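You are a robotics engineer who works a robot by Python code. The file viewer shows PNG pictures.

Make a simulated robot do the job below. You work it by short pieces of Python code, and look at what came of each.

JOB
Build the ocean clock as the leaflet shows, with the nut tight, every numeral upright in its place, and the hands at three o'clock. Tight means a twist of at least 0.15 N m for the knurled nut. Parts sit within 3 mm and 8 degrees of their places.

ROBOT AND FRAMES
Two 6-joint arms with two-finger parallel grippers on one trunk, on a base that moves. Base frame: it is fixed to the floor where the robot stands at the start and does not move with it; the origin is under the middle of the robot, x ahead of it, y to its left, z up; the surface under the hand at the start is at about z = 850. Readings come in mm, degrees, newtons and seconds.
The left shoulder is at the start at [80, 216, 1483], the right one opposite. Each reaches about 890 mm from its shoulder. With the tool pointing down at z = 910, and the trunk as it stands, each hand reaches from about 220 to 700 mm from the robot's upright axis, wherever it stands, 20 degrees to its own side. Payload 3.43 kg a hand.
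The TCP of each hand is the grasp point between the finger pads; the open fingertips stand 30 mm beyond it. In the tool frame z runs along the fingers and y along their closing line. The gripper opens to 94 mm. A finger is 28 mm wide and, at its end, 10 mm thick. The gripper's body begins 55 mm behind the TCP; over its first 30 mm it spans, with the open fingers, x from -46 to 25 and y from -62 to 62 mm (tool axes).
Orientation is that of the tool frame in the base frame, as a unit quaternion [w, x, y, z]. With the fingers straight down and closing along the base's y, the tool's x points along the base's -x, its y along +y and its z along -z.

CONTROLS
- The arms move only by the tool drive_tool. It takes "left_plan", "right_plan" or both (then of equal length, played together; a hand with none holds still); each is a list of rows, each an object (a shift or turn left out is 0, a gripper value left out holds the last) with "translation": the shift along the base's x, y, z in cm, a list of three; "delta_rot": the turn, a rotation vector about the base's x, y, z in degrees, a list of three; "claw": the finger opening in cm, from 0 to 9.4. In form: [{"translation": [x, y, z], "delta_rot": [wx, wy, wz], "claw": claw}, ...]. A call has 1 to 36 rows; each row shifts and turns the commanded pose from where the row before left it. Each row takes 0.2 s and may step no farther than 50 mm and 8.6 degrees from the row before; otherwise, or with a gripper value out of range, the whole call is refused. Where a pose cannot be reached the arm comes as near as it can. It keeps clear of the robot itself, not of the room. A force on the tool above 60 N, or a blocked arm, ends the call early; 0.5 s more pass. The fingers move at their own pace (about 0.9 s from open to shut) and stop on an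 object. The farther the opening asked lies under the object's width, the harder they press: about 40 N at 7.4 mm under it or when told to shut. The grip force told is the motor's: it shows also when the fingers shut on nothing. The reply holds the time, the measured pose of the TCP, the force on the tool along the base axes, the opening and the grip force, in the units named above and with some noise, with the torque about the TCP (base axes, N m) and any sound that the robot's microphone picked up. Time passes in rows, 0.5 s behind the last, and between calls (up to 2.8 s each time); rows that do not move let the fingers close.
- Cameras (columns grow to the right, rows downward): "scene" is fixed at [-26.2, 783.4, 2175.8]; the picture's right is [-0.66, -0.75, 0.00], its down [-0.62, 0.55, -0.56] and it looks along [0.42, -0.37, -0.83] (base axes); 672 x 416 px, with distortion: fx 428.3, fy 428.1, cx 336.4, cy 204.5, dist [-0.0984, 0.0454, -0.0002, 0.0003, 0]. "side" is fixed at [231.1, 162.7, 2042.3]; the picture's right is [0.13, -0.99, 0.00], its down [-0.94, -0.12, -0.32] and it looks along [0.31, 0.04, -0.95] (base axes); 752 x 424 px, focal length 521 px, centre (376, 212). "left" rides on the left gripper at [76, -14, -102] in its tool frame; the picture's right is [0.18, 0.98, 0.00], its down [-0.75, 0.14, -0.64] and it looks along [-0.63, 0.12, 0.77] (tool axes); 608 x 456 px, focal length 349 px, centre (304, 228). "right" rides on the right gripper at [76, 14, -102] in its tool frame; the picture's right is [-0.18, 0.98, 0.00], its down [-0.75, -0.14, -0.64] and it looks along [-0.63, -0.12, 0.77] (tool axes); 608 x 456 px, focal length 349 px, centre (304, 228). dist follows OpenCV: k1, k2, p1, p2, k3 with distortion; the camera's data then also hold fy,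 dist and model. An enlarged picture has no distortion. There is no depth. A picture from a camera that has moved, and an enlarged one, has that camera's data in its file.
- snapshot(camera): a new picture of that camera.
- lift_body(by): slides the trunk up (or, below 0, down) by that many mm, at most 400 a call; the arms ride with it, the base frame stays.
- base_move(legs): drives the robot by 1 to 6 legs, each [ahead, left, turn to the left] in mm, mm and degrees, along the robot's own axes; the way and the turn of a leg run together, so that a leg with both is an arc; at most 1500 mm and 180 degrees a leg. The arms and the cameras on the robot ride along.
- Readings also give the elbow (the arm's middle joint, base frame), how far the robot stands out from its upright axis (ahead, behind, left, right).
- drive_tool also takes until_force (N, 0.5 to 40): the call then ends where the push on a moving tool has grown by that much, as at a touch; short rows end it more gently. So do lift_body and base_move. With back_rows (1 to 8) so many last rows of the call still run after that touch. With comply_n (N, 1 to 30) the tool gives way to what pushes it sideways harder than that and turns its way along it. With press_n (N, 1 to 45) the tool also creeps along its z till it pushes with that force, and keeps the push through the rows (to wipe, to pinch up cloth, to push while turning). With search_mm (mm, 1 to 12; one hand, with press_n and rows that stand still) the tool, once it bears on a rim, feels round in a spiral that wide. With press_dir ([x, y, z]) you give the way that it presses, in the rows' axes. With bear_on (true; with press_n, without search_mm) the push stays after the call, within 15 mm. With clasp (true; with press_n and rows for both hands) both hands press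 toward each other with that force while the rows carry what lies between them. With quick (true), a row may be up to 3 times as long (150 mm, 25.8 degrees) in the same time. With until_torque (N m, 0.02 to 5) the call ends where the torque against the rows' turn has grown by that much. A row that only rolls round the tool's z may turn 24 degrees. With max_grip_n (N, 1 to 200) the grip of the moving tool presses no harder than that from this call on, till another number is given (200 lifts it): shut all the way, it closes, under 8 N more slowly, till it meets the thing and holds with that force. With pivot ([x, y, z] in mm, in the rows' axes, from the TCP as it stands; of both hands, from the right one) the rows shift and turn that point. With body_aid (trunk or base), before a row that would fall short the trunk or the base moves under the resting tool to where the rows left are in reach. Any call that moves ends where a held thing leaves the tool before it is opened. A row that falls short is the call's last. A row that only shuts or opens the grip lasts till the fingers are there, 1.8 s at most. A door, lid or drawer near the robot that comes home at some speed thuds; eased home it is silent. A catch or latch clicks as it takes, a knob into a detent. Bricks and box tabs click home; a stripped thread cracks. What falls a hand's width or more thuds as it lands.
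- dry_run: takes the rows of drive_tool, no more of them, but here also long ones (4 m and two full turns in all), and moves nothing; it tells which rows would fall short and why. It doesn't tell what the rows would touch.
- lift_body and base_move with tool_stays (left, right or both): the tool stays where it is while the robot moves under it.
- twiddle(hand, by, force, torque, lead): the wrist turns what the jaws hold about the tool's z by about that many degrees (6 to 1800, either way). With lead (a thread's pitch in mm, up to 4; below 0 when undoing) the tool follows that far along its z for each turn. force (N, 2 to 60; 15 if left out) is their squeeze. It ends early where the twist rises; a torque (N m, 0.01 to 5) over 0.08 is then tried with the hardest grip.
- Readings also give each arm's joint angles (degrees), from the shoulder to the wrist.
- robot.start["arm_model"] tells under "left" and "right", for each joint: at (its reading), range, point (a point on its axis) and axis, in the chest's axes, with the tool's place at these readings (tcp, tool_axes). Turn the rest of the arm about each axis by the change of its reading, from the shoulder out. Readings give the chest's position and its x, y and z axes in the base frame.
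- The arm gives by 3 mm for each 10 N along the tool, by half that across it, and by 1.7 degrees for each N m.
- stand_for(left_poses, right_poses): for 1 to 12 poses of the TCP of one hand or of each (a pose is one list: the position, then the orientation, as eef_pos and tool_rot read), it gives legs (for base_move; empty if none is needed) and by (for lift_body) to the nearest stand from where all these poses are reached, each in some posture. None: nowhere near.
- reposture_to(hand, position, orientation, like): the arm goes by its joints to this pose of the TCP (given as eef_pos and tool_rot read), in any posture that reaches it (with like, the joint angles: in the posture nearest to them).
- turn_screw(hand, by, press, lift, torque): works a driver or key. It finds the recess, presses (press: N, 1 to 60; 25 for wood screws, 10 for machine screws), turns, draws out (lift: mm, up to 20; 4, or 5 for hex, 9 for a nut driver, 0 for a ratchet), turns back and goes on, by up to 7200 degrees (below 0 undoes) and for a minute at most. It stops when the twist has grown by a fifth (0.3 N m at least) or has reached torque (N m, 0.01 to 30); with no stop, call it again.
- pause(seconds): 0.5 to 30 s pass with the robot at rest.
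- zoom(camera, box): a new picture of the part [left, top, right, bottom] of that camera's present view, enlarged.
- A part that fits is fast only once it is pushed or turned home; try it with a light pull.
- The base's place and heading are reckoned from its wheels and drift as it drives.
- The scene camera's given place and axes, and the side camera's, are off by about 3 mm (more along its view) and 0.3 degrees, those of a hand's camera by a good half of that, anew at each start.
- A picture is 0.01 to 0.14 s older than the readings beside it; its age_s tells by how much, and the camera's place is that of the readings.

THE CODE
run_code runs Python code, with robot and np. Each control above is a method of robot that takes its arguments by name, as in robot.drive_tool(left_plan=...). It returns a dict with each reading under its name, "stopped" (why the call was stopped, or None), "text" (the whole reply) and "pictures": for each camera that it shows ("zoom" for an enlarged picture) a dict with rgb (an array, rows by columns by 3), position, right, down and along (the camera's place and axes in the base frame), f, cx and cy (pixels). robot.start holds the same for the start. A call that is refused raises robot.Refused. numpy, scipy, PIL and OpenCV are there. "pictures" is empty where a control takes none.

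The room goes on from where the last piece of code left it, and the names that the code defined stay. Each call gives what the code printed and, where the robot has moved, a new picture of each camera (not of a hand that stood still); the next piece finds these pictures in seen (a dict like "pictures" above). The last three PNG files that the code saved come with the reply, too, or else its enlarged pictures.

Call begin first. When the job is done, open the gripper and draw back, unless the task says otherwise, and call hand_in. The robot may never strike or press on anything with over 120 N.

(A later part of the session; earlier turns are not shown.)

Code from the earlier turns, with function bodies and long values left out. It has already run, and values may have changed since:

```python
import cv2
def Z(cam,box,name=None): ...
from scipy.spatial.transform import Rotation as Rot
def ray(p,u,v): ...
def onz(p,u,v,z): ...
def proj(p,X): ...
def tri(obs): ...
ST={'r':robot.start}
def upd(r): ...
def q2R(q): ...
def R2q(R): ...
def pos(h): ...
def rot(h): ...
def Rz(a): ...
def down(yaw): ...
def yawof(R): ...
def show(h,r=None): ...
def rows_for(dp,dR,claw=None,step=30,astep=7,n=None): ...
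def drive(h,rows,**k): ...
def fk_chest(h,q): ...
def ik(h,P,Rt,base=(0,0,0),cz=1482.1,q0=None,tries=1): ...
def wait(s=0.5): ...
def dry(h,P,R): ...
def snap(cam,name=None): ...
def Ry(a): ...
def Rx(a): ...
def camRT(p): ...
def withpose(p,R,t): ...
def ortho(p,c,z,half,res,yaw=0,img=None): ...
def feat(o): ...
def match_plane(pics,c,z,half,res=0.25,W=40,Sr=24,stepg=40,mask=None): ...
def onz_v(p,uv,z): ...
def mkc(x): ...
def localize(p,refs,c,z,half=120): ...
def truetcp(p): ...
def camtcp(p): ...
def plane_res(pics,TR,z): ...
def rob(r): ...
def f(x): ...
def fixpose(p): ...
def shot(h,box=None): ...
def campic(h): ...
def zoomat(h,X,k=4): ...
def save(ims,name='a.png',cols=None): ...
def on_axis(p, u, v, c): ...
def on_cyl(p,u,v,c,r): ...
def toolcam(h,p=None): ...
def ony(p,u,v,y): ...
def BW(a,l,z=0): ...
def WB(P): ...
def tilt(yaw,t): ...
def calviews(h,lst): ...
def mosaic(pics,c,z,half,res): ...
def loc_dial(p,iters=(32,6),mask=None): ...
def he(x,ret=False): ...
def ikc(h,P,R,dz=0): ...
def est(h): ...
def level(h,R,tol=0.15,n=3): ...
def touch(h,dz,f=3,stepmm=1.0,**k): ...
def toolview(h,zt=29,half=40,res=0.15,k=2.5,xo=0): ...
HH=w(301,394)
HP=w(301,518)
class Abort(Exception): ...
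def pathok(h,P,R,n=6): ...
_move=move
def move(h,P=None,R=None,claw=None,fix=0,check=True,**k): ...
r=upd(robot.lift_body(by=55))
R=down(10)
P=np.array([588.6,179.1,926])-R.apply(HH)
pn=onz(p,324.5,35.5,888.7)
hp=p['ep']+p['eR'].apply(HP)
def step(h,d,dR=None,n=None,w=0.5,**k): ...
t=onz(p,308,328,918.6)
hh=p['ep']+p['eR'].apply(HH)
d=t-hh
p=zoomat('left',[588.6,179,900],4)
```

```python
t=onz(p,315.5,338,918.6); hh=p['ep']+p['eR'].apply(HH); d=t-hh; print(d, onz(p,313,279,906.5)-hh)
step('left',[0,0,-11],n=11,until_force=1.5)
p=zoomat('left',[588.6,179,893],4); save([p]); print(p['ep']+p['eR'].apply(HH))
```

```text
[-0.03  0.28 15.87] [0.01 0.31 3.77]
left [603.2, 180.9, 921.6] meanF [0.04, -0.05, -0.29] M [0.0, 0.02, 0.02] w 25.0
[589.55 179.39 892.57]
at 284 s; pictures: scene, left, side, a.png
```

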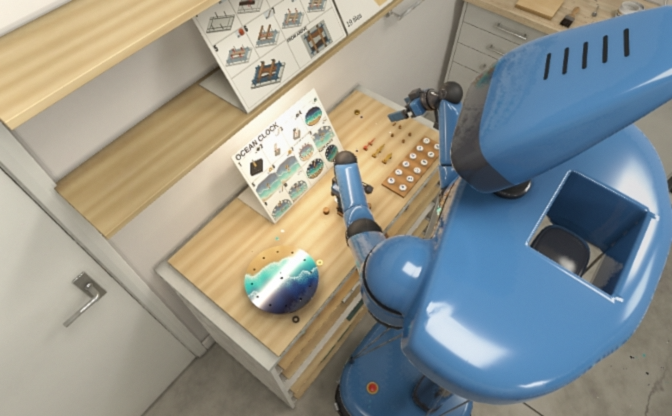

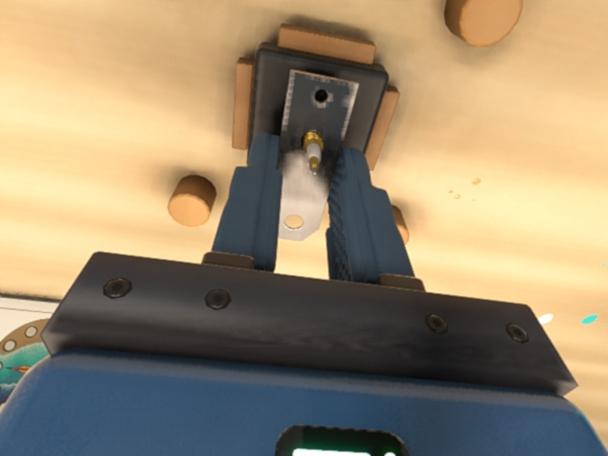

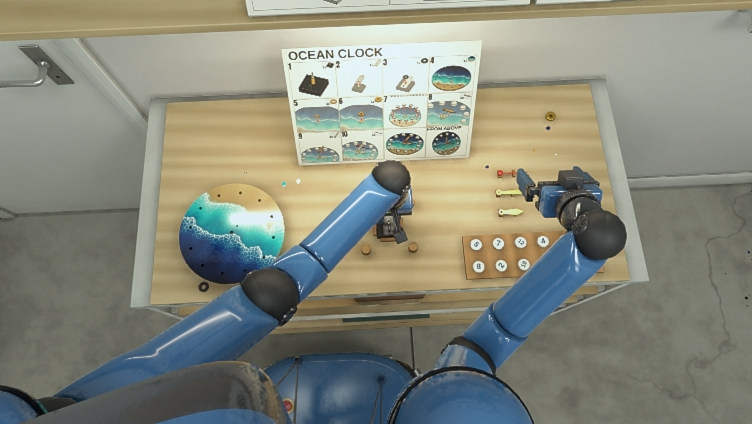

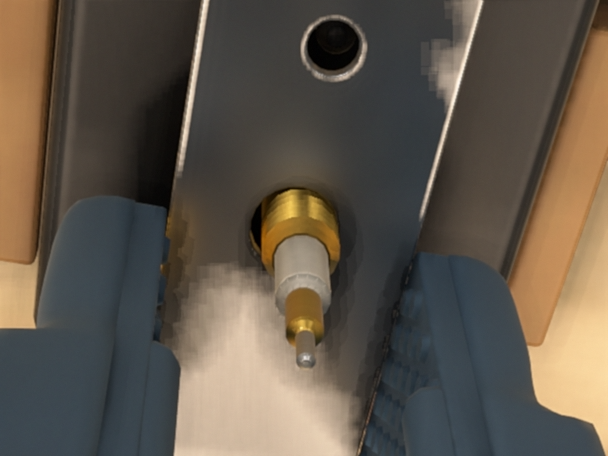

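```python
step('left',[-0.1,0.4,-16],n=16,until_force=2)
p=zoomat('left',[588.6,179,885],3); save([p]); print(p['ep']+p['eR'].apply(HH))
```

```text
stopped: stopped in row 14 (left hand): the force on the tool changed by as much as was asked; the commanded pose now lies on the row's line, as far along as the tool got
left [602.2, 180.6, 909.3] meanF [-0.36, -0.21, 1.09] M [0.03, -0.02, -0.01] w 25.0
[588.23 179.33 879.64]
at 288 s; pictures: scene, left, side, a.png
```

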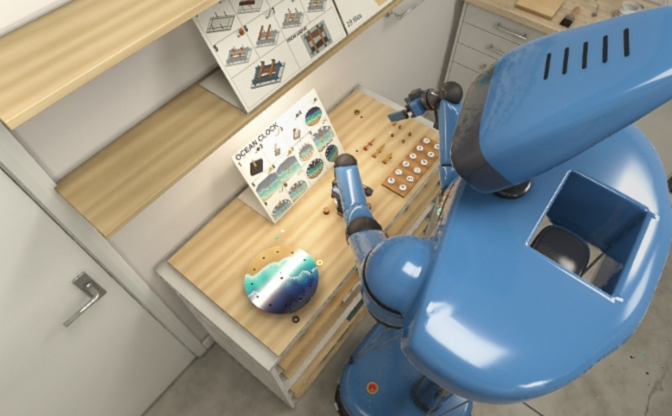

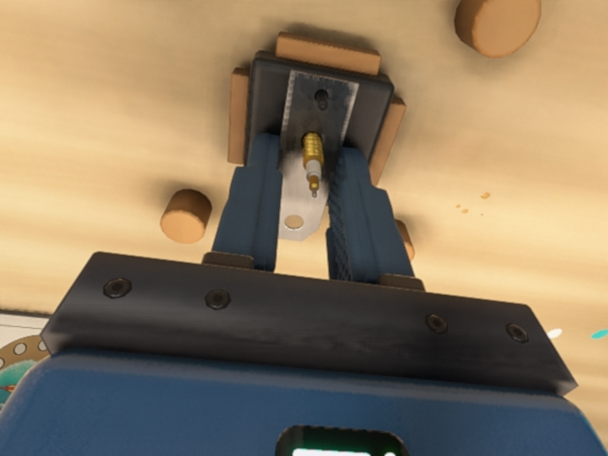

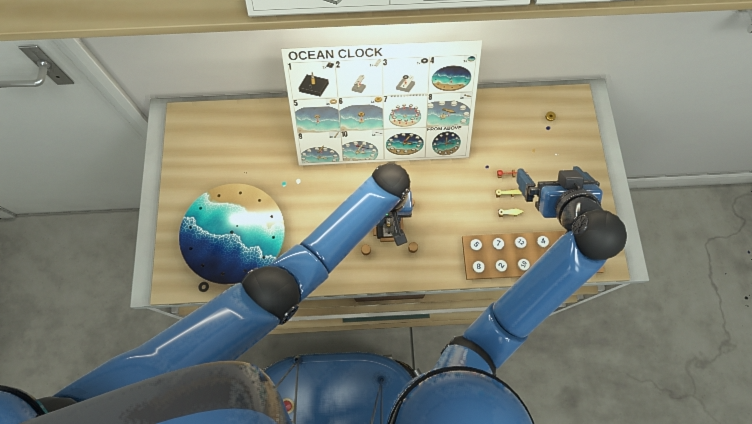

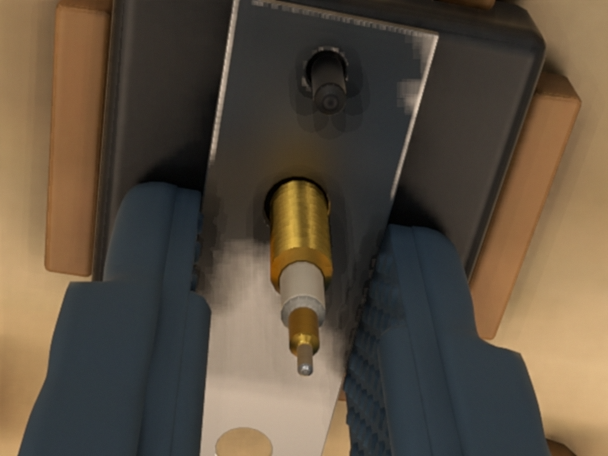

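```python
def grip(h,mm,n=1,**k):
    r=drive(h,[{'claw':mm/10}]*n,**k)
    if r['stopped']: print('stopped:',r['stopped'])
    r=wait(0.5); print('grip',h,r[h+'_gripper_width'],r[h+'_finger_force'],r[h+'_mean force'],r[h+'_moment']); return r
grip('left',36)
move('left',pos('left')+[0,0,60],down(10))
p0=zoomat('left',[588.6,179,885],3)
print(ikc('left',[389,582,950],down(-21)),ikc('left',[389,582,892],down(-21)))
move('left',[480,420,965],down(-10))
move('left',[380,585,950],down(-21),claw=40)
p=zoomat('left',[394,580,864],3)
o,w=ortho(p,[394,580],864.5,30,0.12,yaw=-21); save([p0,p,o])
```

```text
grip left 36.1 0.0 [-0.15, -0.29, 0.36] [0.02, 0.0, -0.03]
left t 290.7 pos [603.0, 180.7, 969.6] yaw 10.21 z [0.002, 0.004, -1.0] F [-0.6, -0.7, 0.2] M [0.0, 0.0, 0.0] w 36.1 ff 0.0 J [-43.6, 40.3, 0.0, 54.3, -0.3, -94.6, 44.0] stop None
(np.float64(0.0), array([   6.,   -9.,    0.,  120.,    0., -111.,  -37.])) (np.float64(0.0), array([   6.,  -11.,    0.,  111.,    0., -101.,  -37.]))
left t 294.3 pos [480.2, 420.9, 963.4] yaw -10.21 z [-0.005, -0.006, -1.0] F [0.1, -0.2, -0.6] M [0.01, 0.01, 0.02] w 36.1 ff 0.0 J [-22.6, 4.5, 0.0, 108.3, 0.2, -113.0, 2.7] stop None
left t 297.2 pos [378.9, 583.9, 950.1] yaw -20.87 z [0.005, 0.003, -1.0] F [0.2, 0.0, -0.6] M [-0.02, 0.01, -0.02] w 40.2 ff 0.0 J [7.0, -11.7, 0.0, 122.8, -0.2, -110.8, -37.7] stop None
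at 297 s; pictures: scene, left, side, a.png
```

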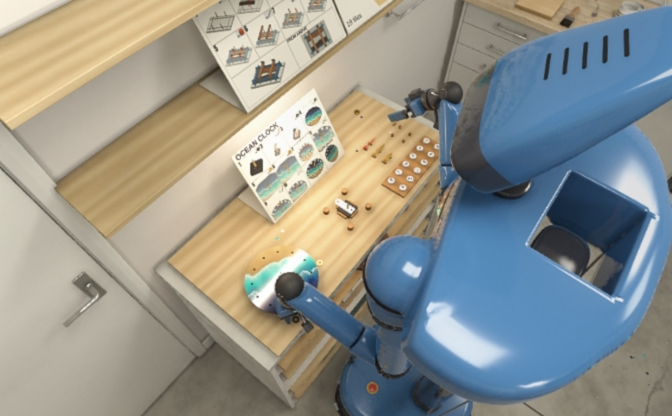

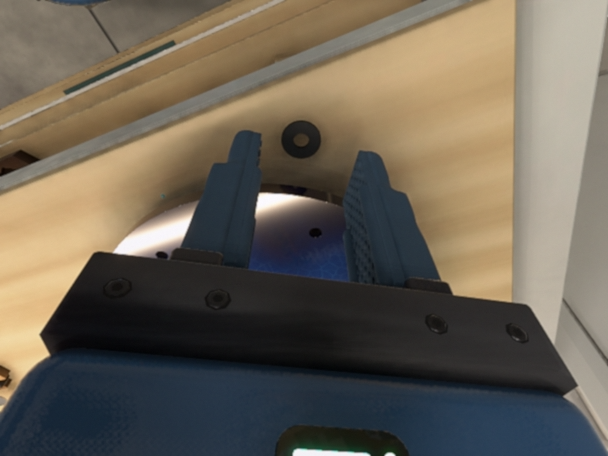

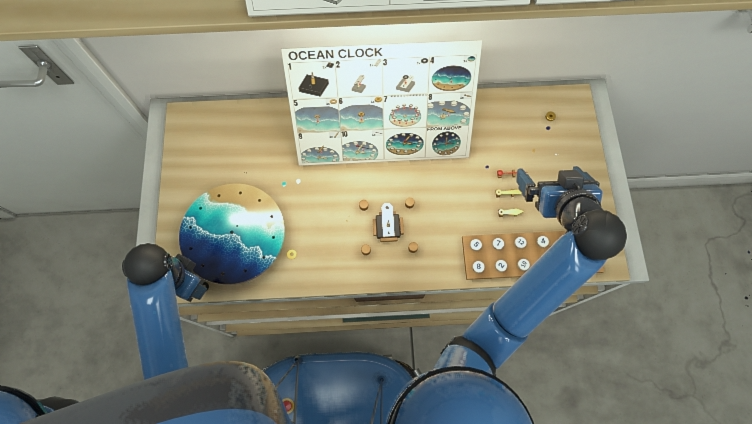

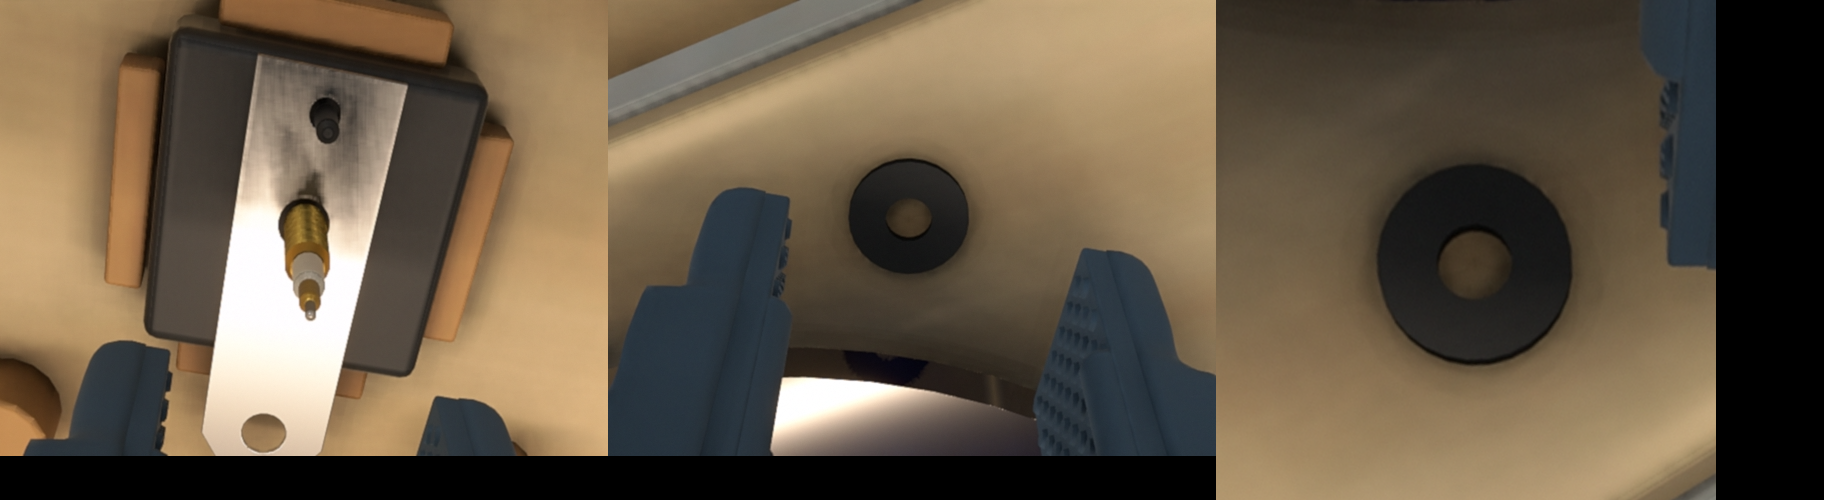

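```python
W=w(259,261); u=Rz(-21).apply([1,0,0]); rim=onz(p,290,386,900.5); print(W,rim,(rim-W)@u)
G=W-4.5*u
move('left',[G[0],G[1],938],down(-21),claw=33); level('left',down(-21))
e,_=est('left'); print(e-G)
step('left',np.r_[(G-e)[:2],-36],n=9,until_force=3)
p,o,w=toolview('left',28); save([p,o]); print(p['ep'])
```

```text
[392.38 579.46 864.5 ] [405.88 575.07 900.5 ] 14.173257849822232
left t 299.4 pos [388.2, 581.2, 938.1] yaw -21.20 z [0.005, 0.003, -1.0] F [0.2, 0.4, 0.2] M [0.01, -0.01, 0.0] w 33.3 ff 0.0 J [6.1, -10.8, 0.0, 119.7, -0.2, -108.7, -37.2] stop None
[ 1.44  0.46 74.89]
left [388.6, 580.3, 903.0] meanF [-0.52, 0.12, -0.47] M [0.0, 0.0, -0.02] w 33.3
[388.37 580.95 902.55]
at 305 s; pictures: scene, left, side, a.png
```

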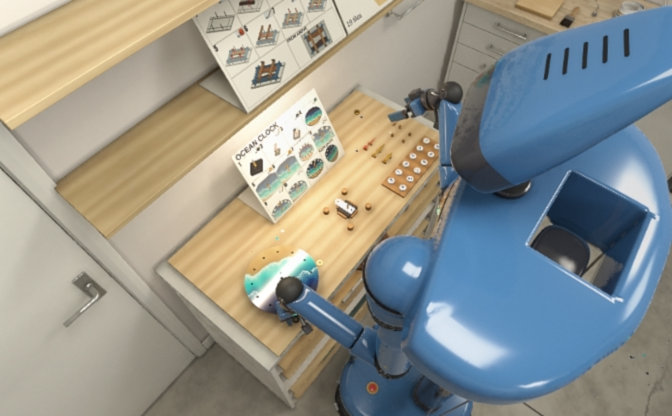

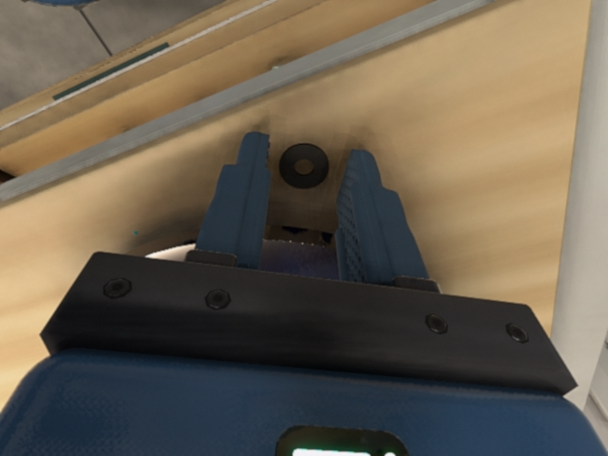

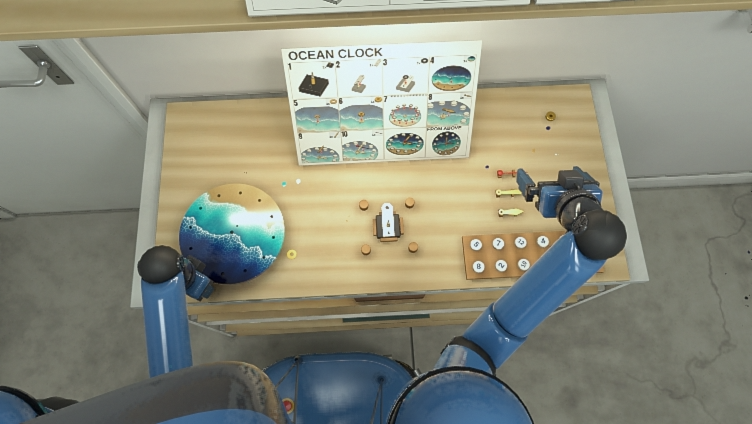

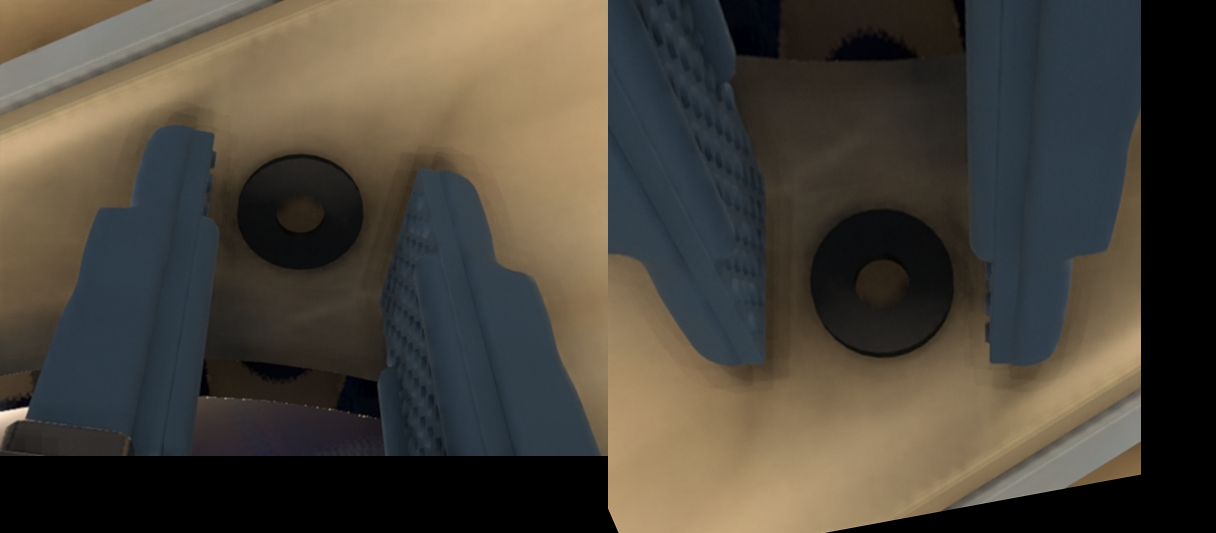

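```python
touch('left',15,2.5)
r=drive('left',[{'claw':0}]*8,max_grip_n=12,press_n=1.5); show('left'); r=wait(0.5)
p1,o1,w=toolview('left',28,half=30,res=0.12,k=3.5)
r=drive('left',rows_for([0,0,3],None,n=2)+rows_for([-5,2,9],None,n=2)+rows_for([0,0,45],None,n=4)); wait(0.6); show('left')
p2,o2,w=toolview('left',28,half=30,res=0.12,k=3.5); save([p2,o1,o2])
```

```text
touch: stopped in row 13 (left hand): the force on the tool changed by as much as was asked; the commanded pose now lies on the row's line, as far along as the tool got | pos [388.1, 580.5, 891.8] meanF [-0.54, -0.14, 0.68] M [0.0, 0.03, 0.03]
left t 312.0 pos [388.2, 580.2, 891.8] yaw -21.20 z [0.003, 0.004, -1.0] F [0.1, 0.8, 1.0] M [-0.02, 0.01, 0.0] w 21.8 ff 11.4 J [5.9, -12.0, 0.0, 112.5, -0.2, -100.4, -37.0] stop None
left t 315.1 pos [382.3, 582.0, 946.5] yaw -21.20 z [0.003, 0.004, -1.0] F [0.0, -0.3, 0.1] M [0.02, -0.02, 0.01] w 21.8 ff 10.8 J [6.4, -11.4, 0.0, 121.9, -0.2, -110.4, -37.6] stop None
at 315 s; pictures: scene, left, side, a.png
```

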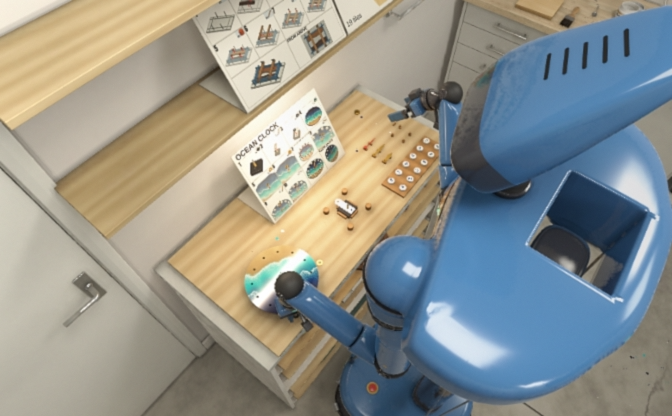

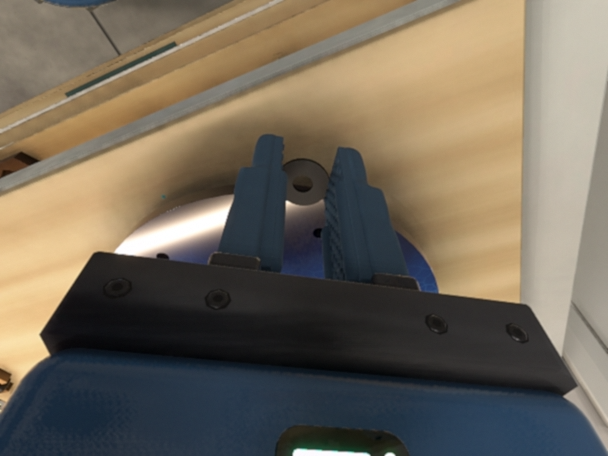

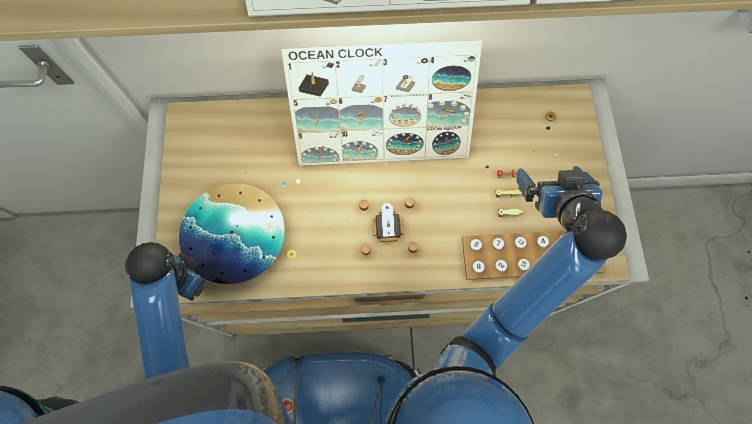

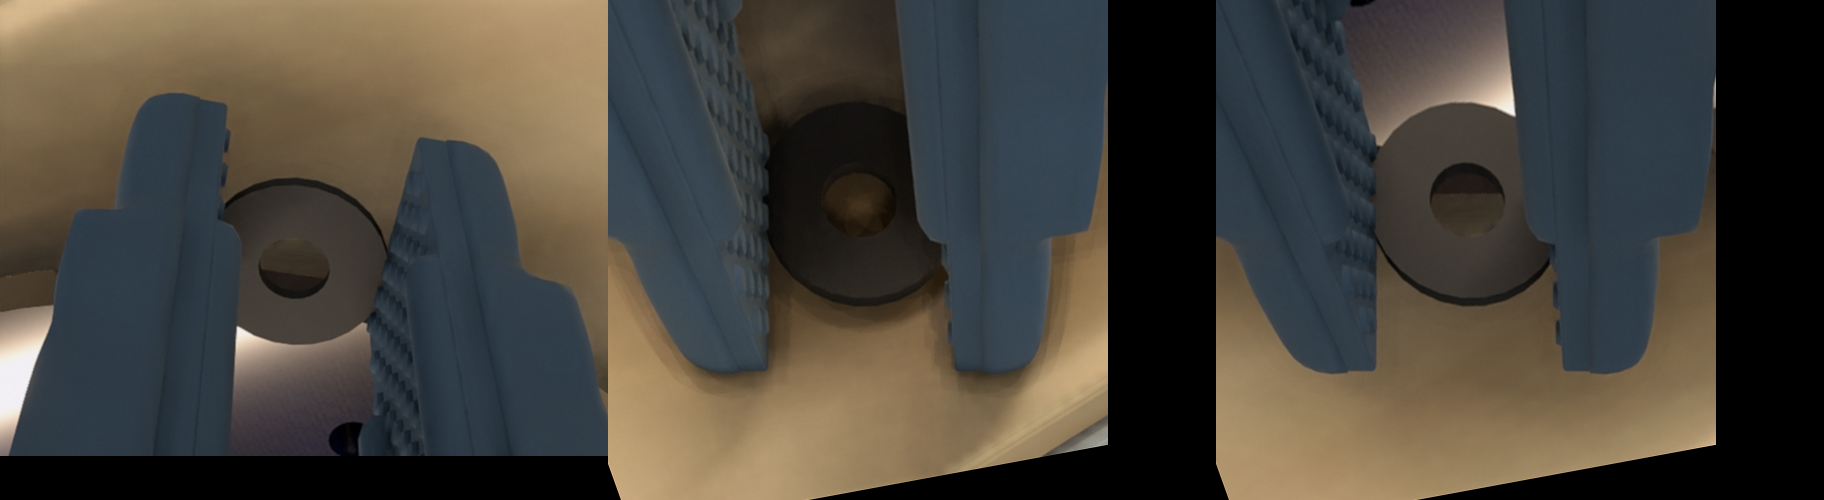

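```python
HH=w(251,199.5); print(HH)
TIP=np.array([589.7,179.9,918.6])
move('left',[420,540,960],down(-10),verbose=False)
R=down(10); P=TIP+[0,0,6]-R.apply(HH)
move('left',P+[0,0,15],R); level('left',R); e,eR=est('left')
step('left',P-e)
p=zoomat('left',TIP,4); save([p]); print(p['ep']+p['eR'].apply(HH))
```

```text
[-6.06 -0.12 28.  ]
left t 321.7 pos [586.2, 176.2, 969.2] yaw 10.33 z [-0.002, -0.0, -1.0] F [0.7, 1.1, 0.6] M [0.0, -0.01, -0.01] w 21.8 ff 11.1 J [-44.7, 37.6, 0.0, 59.1, 0.1, -96.8, 45.3] stop None
left [584.9, 178.3, 952.2] meanF [0.1, 0.2, -0.25] M [0.0, 0.02, -0.01] w 21.8
[590.5  180.31 924.77]
at 326 s; pictures: scene, left, side, a.png
```

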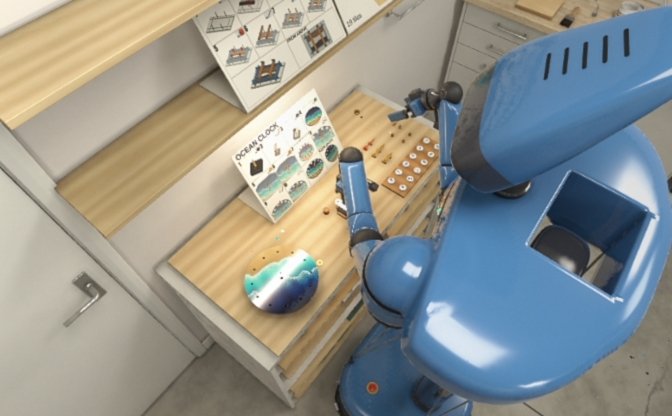

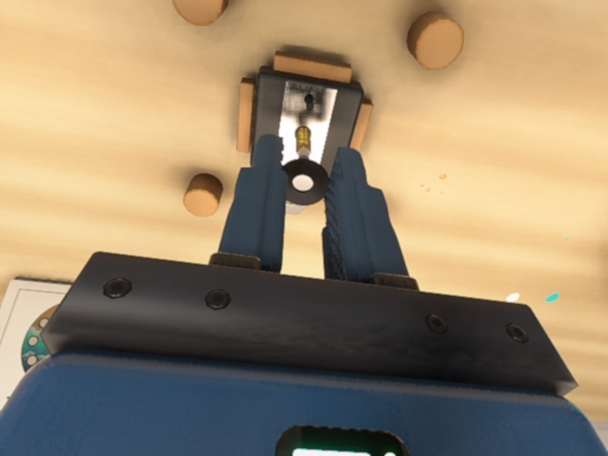

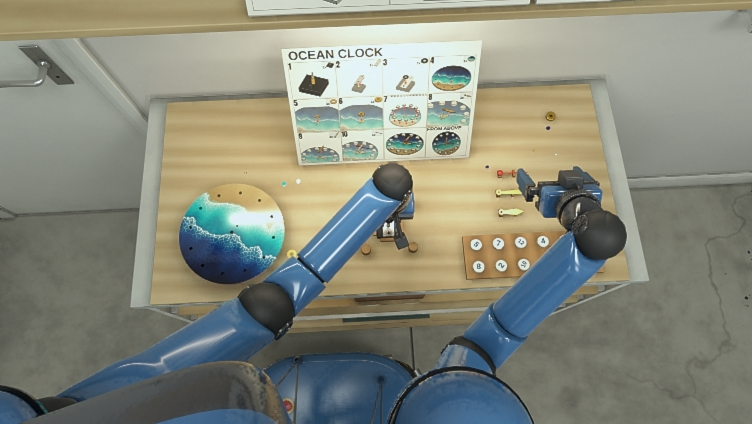

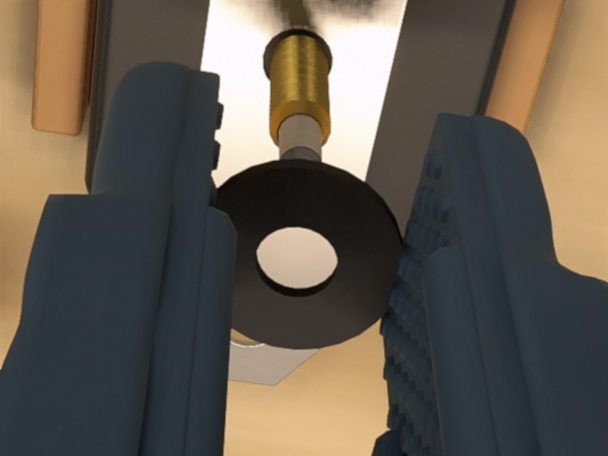

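```python
hh=p['ep']+p['eR'].apply(HH); print(onz(p,300,130,897.5)-hh, onz(p,298,60,880.3)-hh)
step('left',[-0.6,0,-21],until_force=1.5)
p=zoomat('left',[589.7,179.9,905],5); save([p]); print(p['ep']+p['eR'].apply(HH))
```

```text
[ -1.93  -0.08 -27.27] [ -3.07  -0.65 -44.47]
left [584.0, 178.2, 930.6] meanF [0.08, 0.04, 0.06] M [0.04, 0.02, -0.01] w 21.8
[590.37 180.22 903.58]
at 328 s; pictures: scene, left, side, a.png
```

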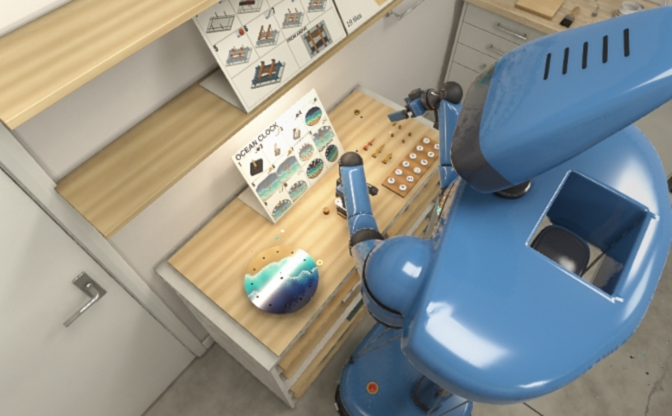

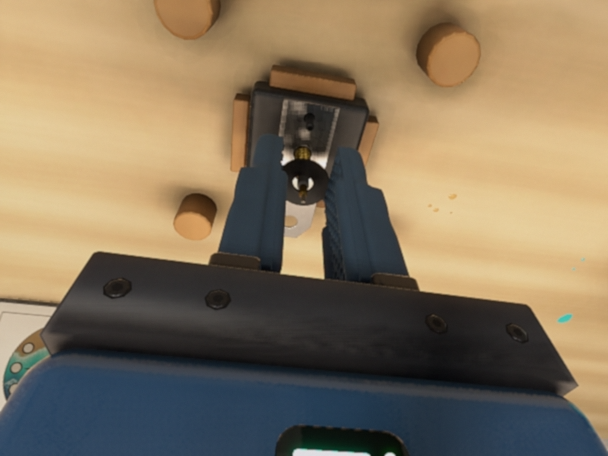

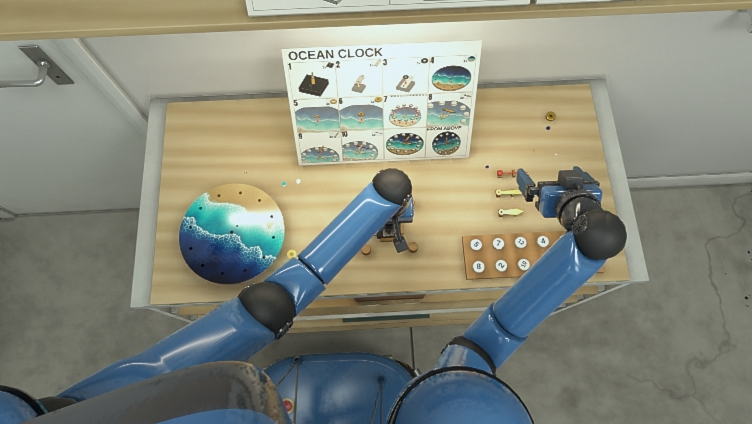

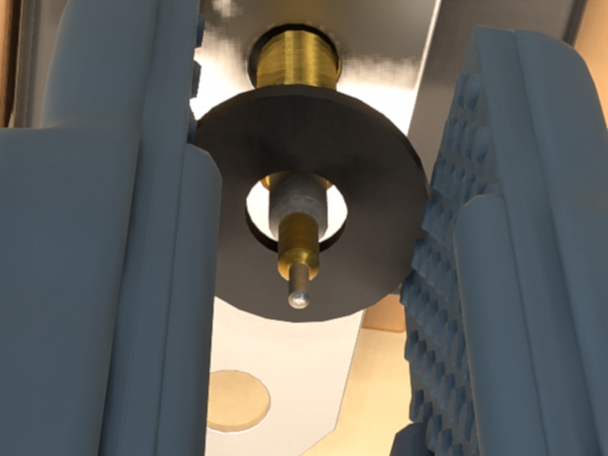

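```python
hh=p['ep']+p['eR'].apply(HH); d=onz(p,298.5,299,918.6)-hh; print(d, onz(p,298,218,906.3)-hh, onz(p,295.5,62,880.3)-hh)
step('left',[d[0],d[1],-1],n=1)
step('left',[0,0,-24],n=20,until_force=2)
p=zoomat('left',[589.7,179.9,890],3.5); save([p]); print(p['ep']+p['eR'].apply(HH))
```

```text
[-1.52 -0.43 15.02] [-1.31 -0.31  2.72] [ -2.3   -0.76 -23.28]
left [584.1, 178.6, 930.0] meanF [-0.35, -0.37, 0.06] M [0.0, 0.02, 0.0] w 21.8
stopped: stopped in row 20 (left hand): the force on the tool changed by as much as was asked; the commanded pose now lies on the row's line, as far along as the tool got
left [583.1, 177.8, 910.1] meanF [-0.17, -0.19, 0.86] M [0.0, -0.06, 0.01] w 21.8
[589.05 179.43 881.74]
at 334 s; pictures: scene, left, side, a.png
```

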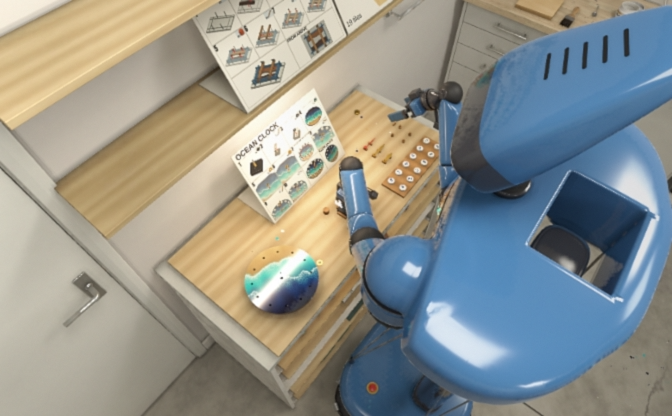

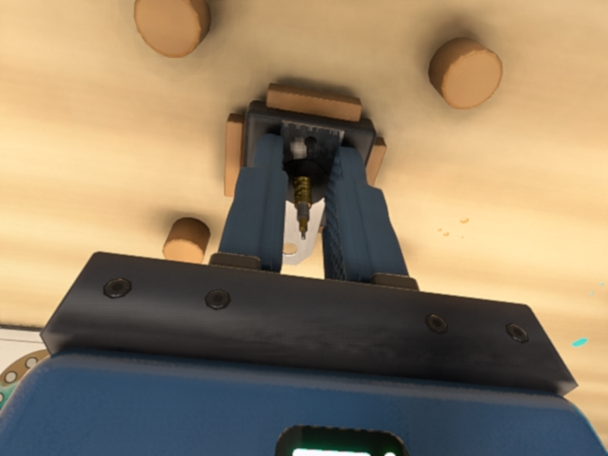

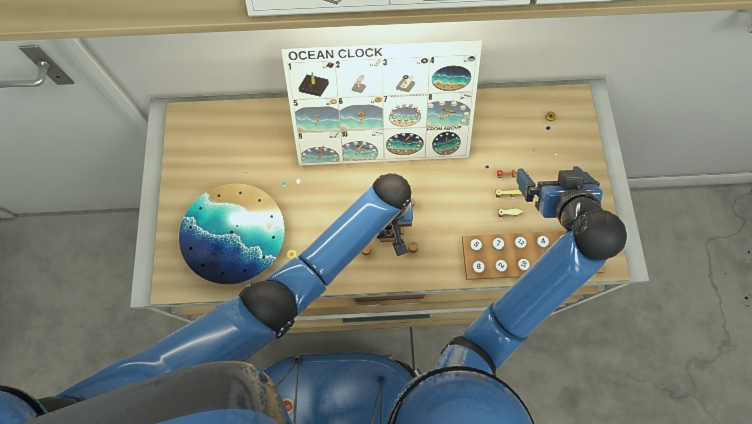

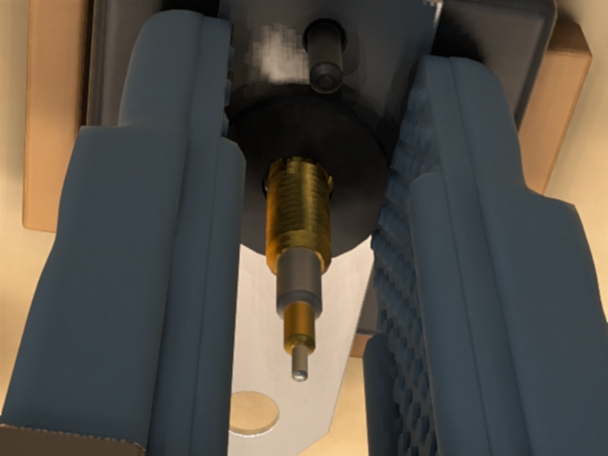

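```python
grip('left',34)
move('left',pos('left')+[0,0,60],down(10))
p0=zoomat('left',[588.6,179,885],3); save([p0])
RD=117.9; GO=70; TL=7
def clasp_pose(c,ang,zb,gap=0):
    """hand at base angle ang round centre c; the rim's lower edge (height zb) meets the finger side 9 mm from the tip"""
    R=tilt(ang+180,TL); u=Rz(ang).apply([1,0,0]); rr=np.sqrt(RD**2-(GO/2)**2)+gap
    return np.array([c[0],c[1],zb])+u*rr-R.apply([-13,0,21]),R
DCc=np.array([519,532.7]); 
for c,angs,zb in [(DCc,(145,100,55),892.5),(DCc,(145,100,55),935),((560,350),(120,),935),(TIP,(100,),935),(TIP,(100,),882)]:
    for a in angs:
        print(np.round(c[:2]),a,zb,ikc('left',*clasp_pose(c,a,zb)) if 1 else 0, ik('right',*clasp_pose(c,a+180,zb),base=ST['r']['robot x, y, heading'],cz=ST['r']['chest position'][2],q0=[-20,20,0,80,0,-100,80]))
```

```text
grip left 33.8 0.1 [-0.14, 0.13, -0.14] [-0.01, 0.0, -0.03]
left t 337.3 pos [583.6, 179.0, 970.2] yaw 9.87 z [-0.002, -0.002, -1.0] F [0.2, 1.0, -0.5] M [0.02, -0.01, -0.01] w 33.8 ff 0.1 J [-44.6, 37.2, 0.0, 60.1, 0.2, -97.3, 44.7] stop None
[519. 533.] 145 892.5 (np.float64(0.0), array([  13.,   -8.,    0.,  112.,    6., -100.,  -56.])) (np.float64(185.76336359558292), array([-17.54,  47.82,   0.  ,   2.  ,  63.17, -41.1 , 172.  ]))
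[519. 533.] 100 892.5 (np.float64(0.0), array([  16.,   10.,    0.,   91.,    7., -103., -104.])) (np.float64(3.253676533280172e-11), array([-30.39,  18.84,   0.  ,  79.24,   6.09, -94.55, -59.34]))
[519. 533.] 55 892.5 (np.float64(0.0), array([   8.,   27.,    0.,   66.,    4.,  -99., -142.])) (np.float64(1.1217452800583186e-11), array([-43.45,   8.9 ,   0.  ,  93.  ,   0.25, -94.92,  -1.91]))
[519. 533.] 145 935 (np.float64(0.0), array([  13.,   -6.,    0.,  118.,    6., -108.,  -55.])) (np.float64(201.3819417613653), array([-15.59,  51.8 ,   0.  ,   2.  ,  58.06, -50.75, 172.  ]))
[519. 533.] 100 935 (np.float64(0.0), array([  16.,   11.,    0.,   97.,    7., -111., -103.])) (np.float64(1.534289128984643e-11), array([ -30.39,   19.48,    0.  ,   85.95,    6.2 , -101.86,  -58.54]))
[519. 533.] 55 935 (np.float64(0.0), array([   8.,   27.,    0.,   74.,    4., -107., -141.])) (np.float64(4.391043585712705e-13), array([ -43.45,    9.95,    0.  ,   99.35,    0.25, -102.31,   -1.88]))
[560 350] 120 935 (np.float64(0.0), array([ -13.,    4.,    0.,  107.,    6., -107.,  -55.])) (np.float64(3.5494339408377696e-13), array([  -7.44,   19.7 ,    0.  ,   85.62,    7.13, -106.78, -100.98]))
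[590. 180.] 100 935 (np.float64(0.0), array([ -31.,   21.,    0.,   83.,    6., -101.,  -58.])) (np.float64(9.639534394306244e-12), array([  16.15,   13.64,    0.  ,   94.36,    7.13, -109.87, -104.23]))
[590. 180.] 100 882 (np.float64(0.0), array([-31.,  21.,   0.,  74.,   6., -92., -59.])) (np.float64(2.391710771295647e-13), array([  16.15,   12.63,    0.  ,   86.17,    6.82, -100.74, -105.39]))
at 337 s; pictures: scene, left, side, a.png
```

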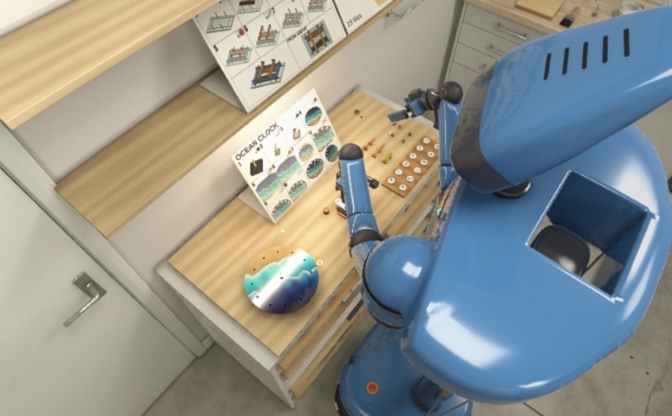

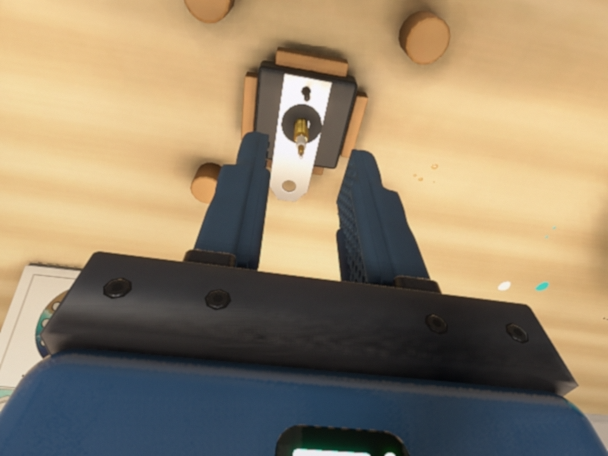

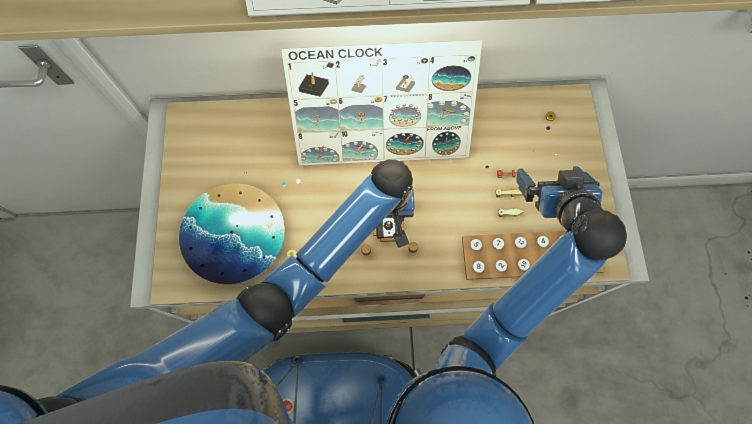

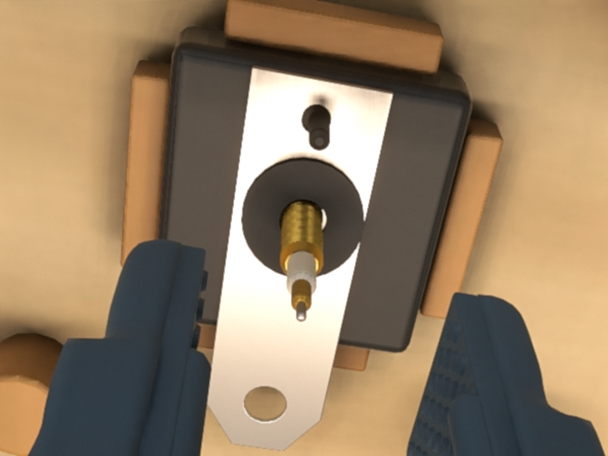

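```python
move('left',[500,420,965],down(-10),claw=GO,verbose=False)
P,R=clasp_pose(DCc,145,892.5,gap=7); move('left',P+[0,0,40],R)
move('right',[560,0,1000],tilt(40,15),claw=GO)
move('right',[560,250,970],down(100))
P,R=clasp_pose(DCc,325,892.5,gap=7); move('right',P+[0,0,40],R)
pl=shot('left');pr=shot('right')
for p in (pl,pr):
    q,n,e=loc_dial(p,(40,12,5),mask=np.where(cv2.GaussianBlur(p['rgb'].max(2),(0,0),2)>0,255,0).astype(np.uint8)); print(n,e,None if q is None else q['position']-p['position'])
```

```text
left t 343.8 pos [407.0, 608.4, 949.7] yaw -34.98 z [0.096, -0.068, -0.993] F [0.3, -1.2, 0.8] M [0.01, 0.04, 0.0] w 69.7 ff 0.0 J [13.9, -8.0, 0.0, 119.2, 6.1, -107.7, -56.7] stop None
right t 347.1 pos [558.8, -0.9, 1000.4] yaw 39.87 z [0.201, 0.168, -0.965] F [-0.2, -0.5, -0.5] M [-0.02, 0.0, -0.03] w 70.1 ff 0.1 J [28.9, 2.2, 0.0, 116.7, 13.8, -110.5, -53.2] stop None
right t 350.7 pos [559.1, 250.0, 970.2] yaw 99.98 z [0.0, -0.006, -1.0] F [-0.5, -0.4, -0.7] M [-0.01, 0.01, 0.02] w 70.1 ff 0.1 J [-15.1, 10.1, 0.0, 102.3, -0.2, -112.5, -75.2] stop None
right t 353.8 pos [631.1, 455.0, 952.5] yaw 145.24 z [-0.105, 0.073, -0.992] F [-0.1, -0.2, -0.6] M [-0.03, -0.02, 0.04] w 70.1 ff 0.0 J [-28.3, 41.4, 0.0, 49.0, 7.0, -92.6, -107.0] stop None
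43 0.03273252377073277 [ 2.38 -1.04  1.5 ]
65 0.0241720097301652 [-3.85  1.68  0.32]
at 354 s; pictures: scene, right, left, side
```

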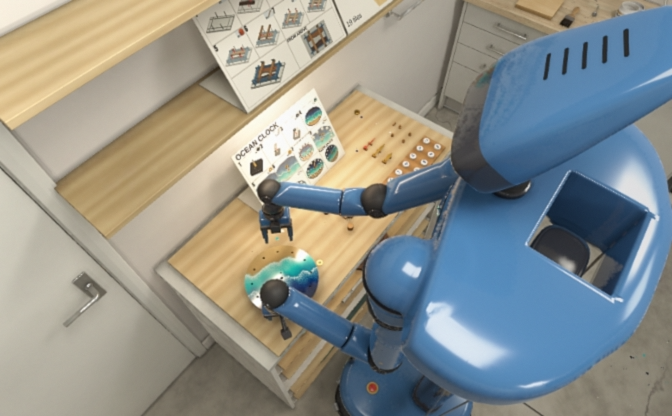

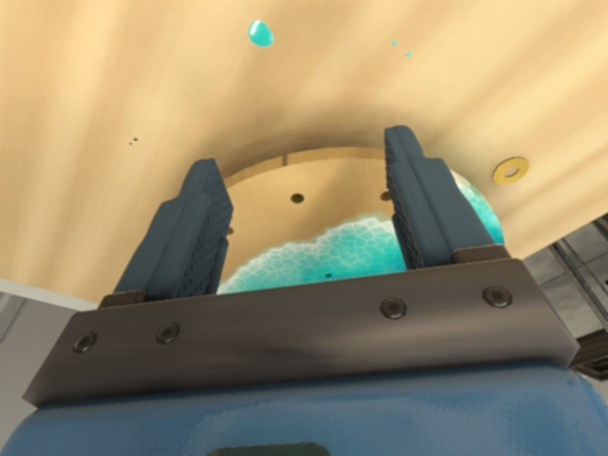

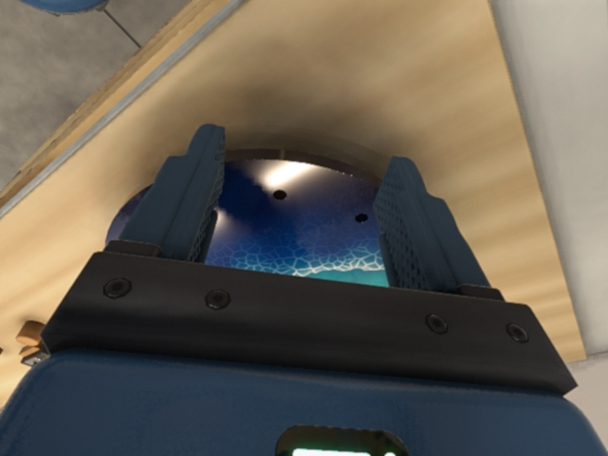

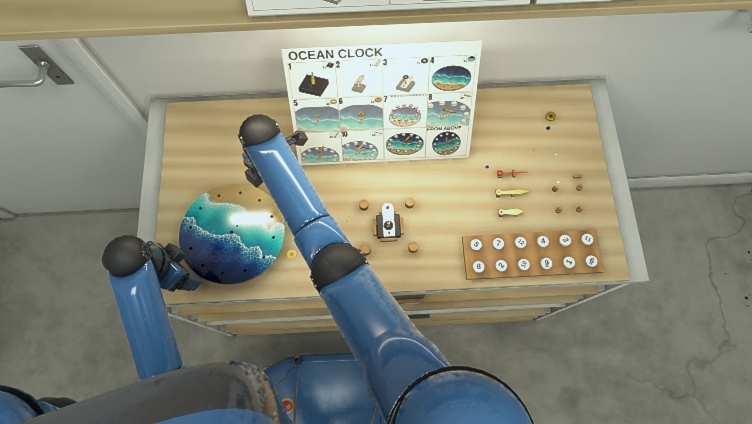

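```python
def both(rl,rr,**k):
    r=upd(robot.drive_tool(left_plan=rl,right_plan=rr,**k))
    if r['stopped']: print('stopped:',r['stopped'])
    return r
def rep(w=0.6):
    r=wait(w)
    for h in ('left','right'): print(h,r[h+'_eef_pos'],'F',r[h+'_mean force'],'M',r[h+'_moment'],'w',r[h+'_gripper_width'])
    return r
def goboth(PL,PR,n=6,RL=None,RR=None,**k):
    (el,Rl),(er,Rr)=est('left'),est('right')
    return both(rows_for(PL-el,None if RL is None else RL*Rl.inv(),n=n),rows_for(PR-er,None if RR is None else RR*Rr.inv(),n=n),**k)
PL,RL=clasp_pose(DCc,145,892.5,gap=6); PR,RR=clasp_pose(DCc,325,892.5,gap=6)
goboth(PL,PR,n=8,RL=RL,RR=RR,until_force=3); rep()
u=Rz(145).apply([1,0,0])
r=both(rows_for(-u*4,None,n=4),rows_for(u*4,None,n=4),until_force=1.5); rep()
save([zoomat('left',pos('left')+rot('left').apply([-13,0,20]),2),zoomat('right',pos('right')+rot('right').apply([-13,0,20]),2)])
```

```text
left [409.0, 610.5, 912.1] F [-0.08, -0.08, -0.07] M [0.02, 0.01, 0.0] w 69.7
right [628.5, 457.1, 909.6] F [0.15, -0.31, 0.05] M [0.01, 0.0, 0.02] w 70.1
stopped: stopped in row 4 (left hand): the force on the tool changed by as much as was asked; the commanded pose now lies on the row's line, as far along as the tool got
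left [413.1, 607.9, 911.3] F [-0.85, 0.2, -0.62] M [0.0, 0.03, -0.07] w 69.8
right [626.1, 458.3, 911.6] F [0.51, -0.68, -0.68] M [-0.02, -0.03, 0.04] w 70.1
at 359 s; pictures: scene, right, left, side, a.png
```

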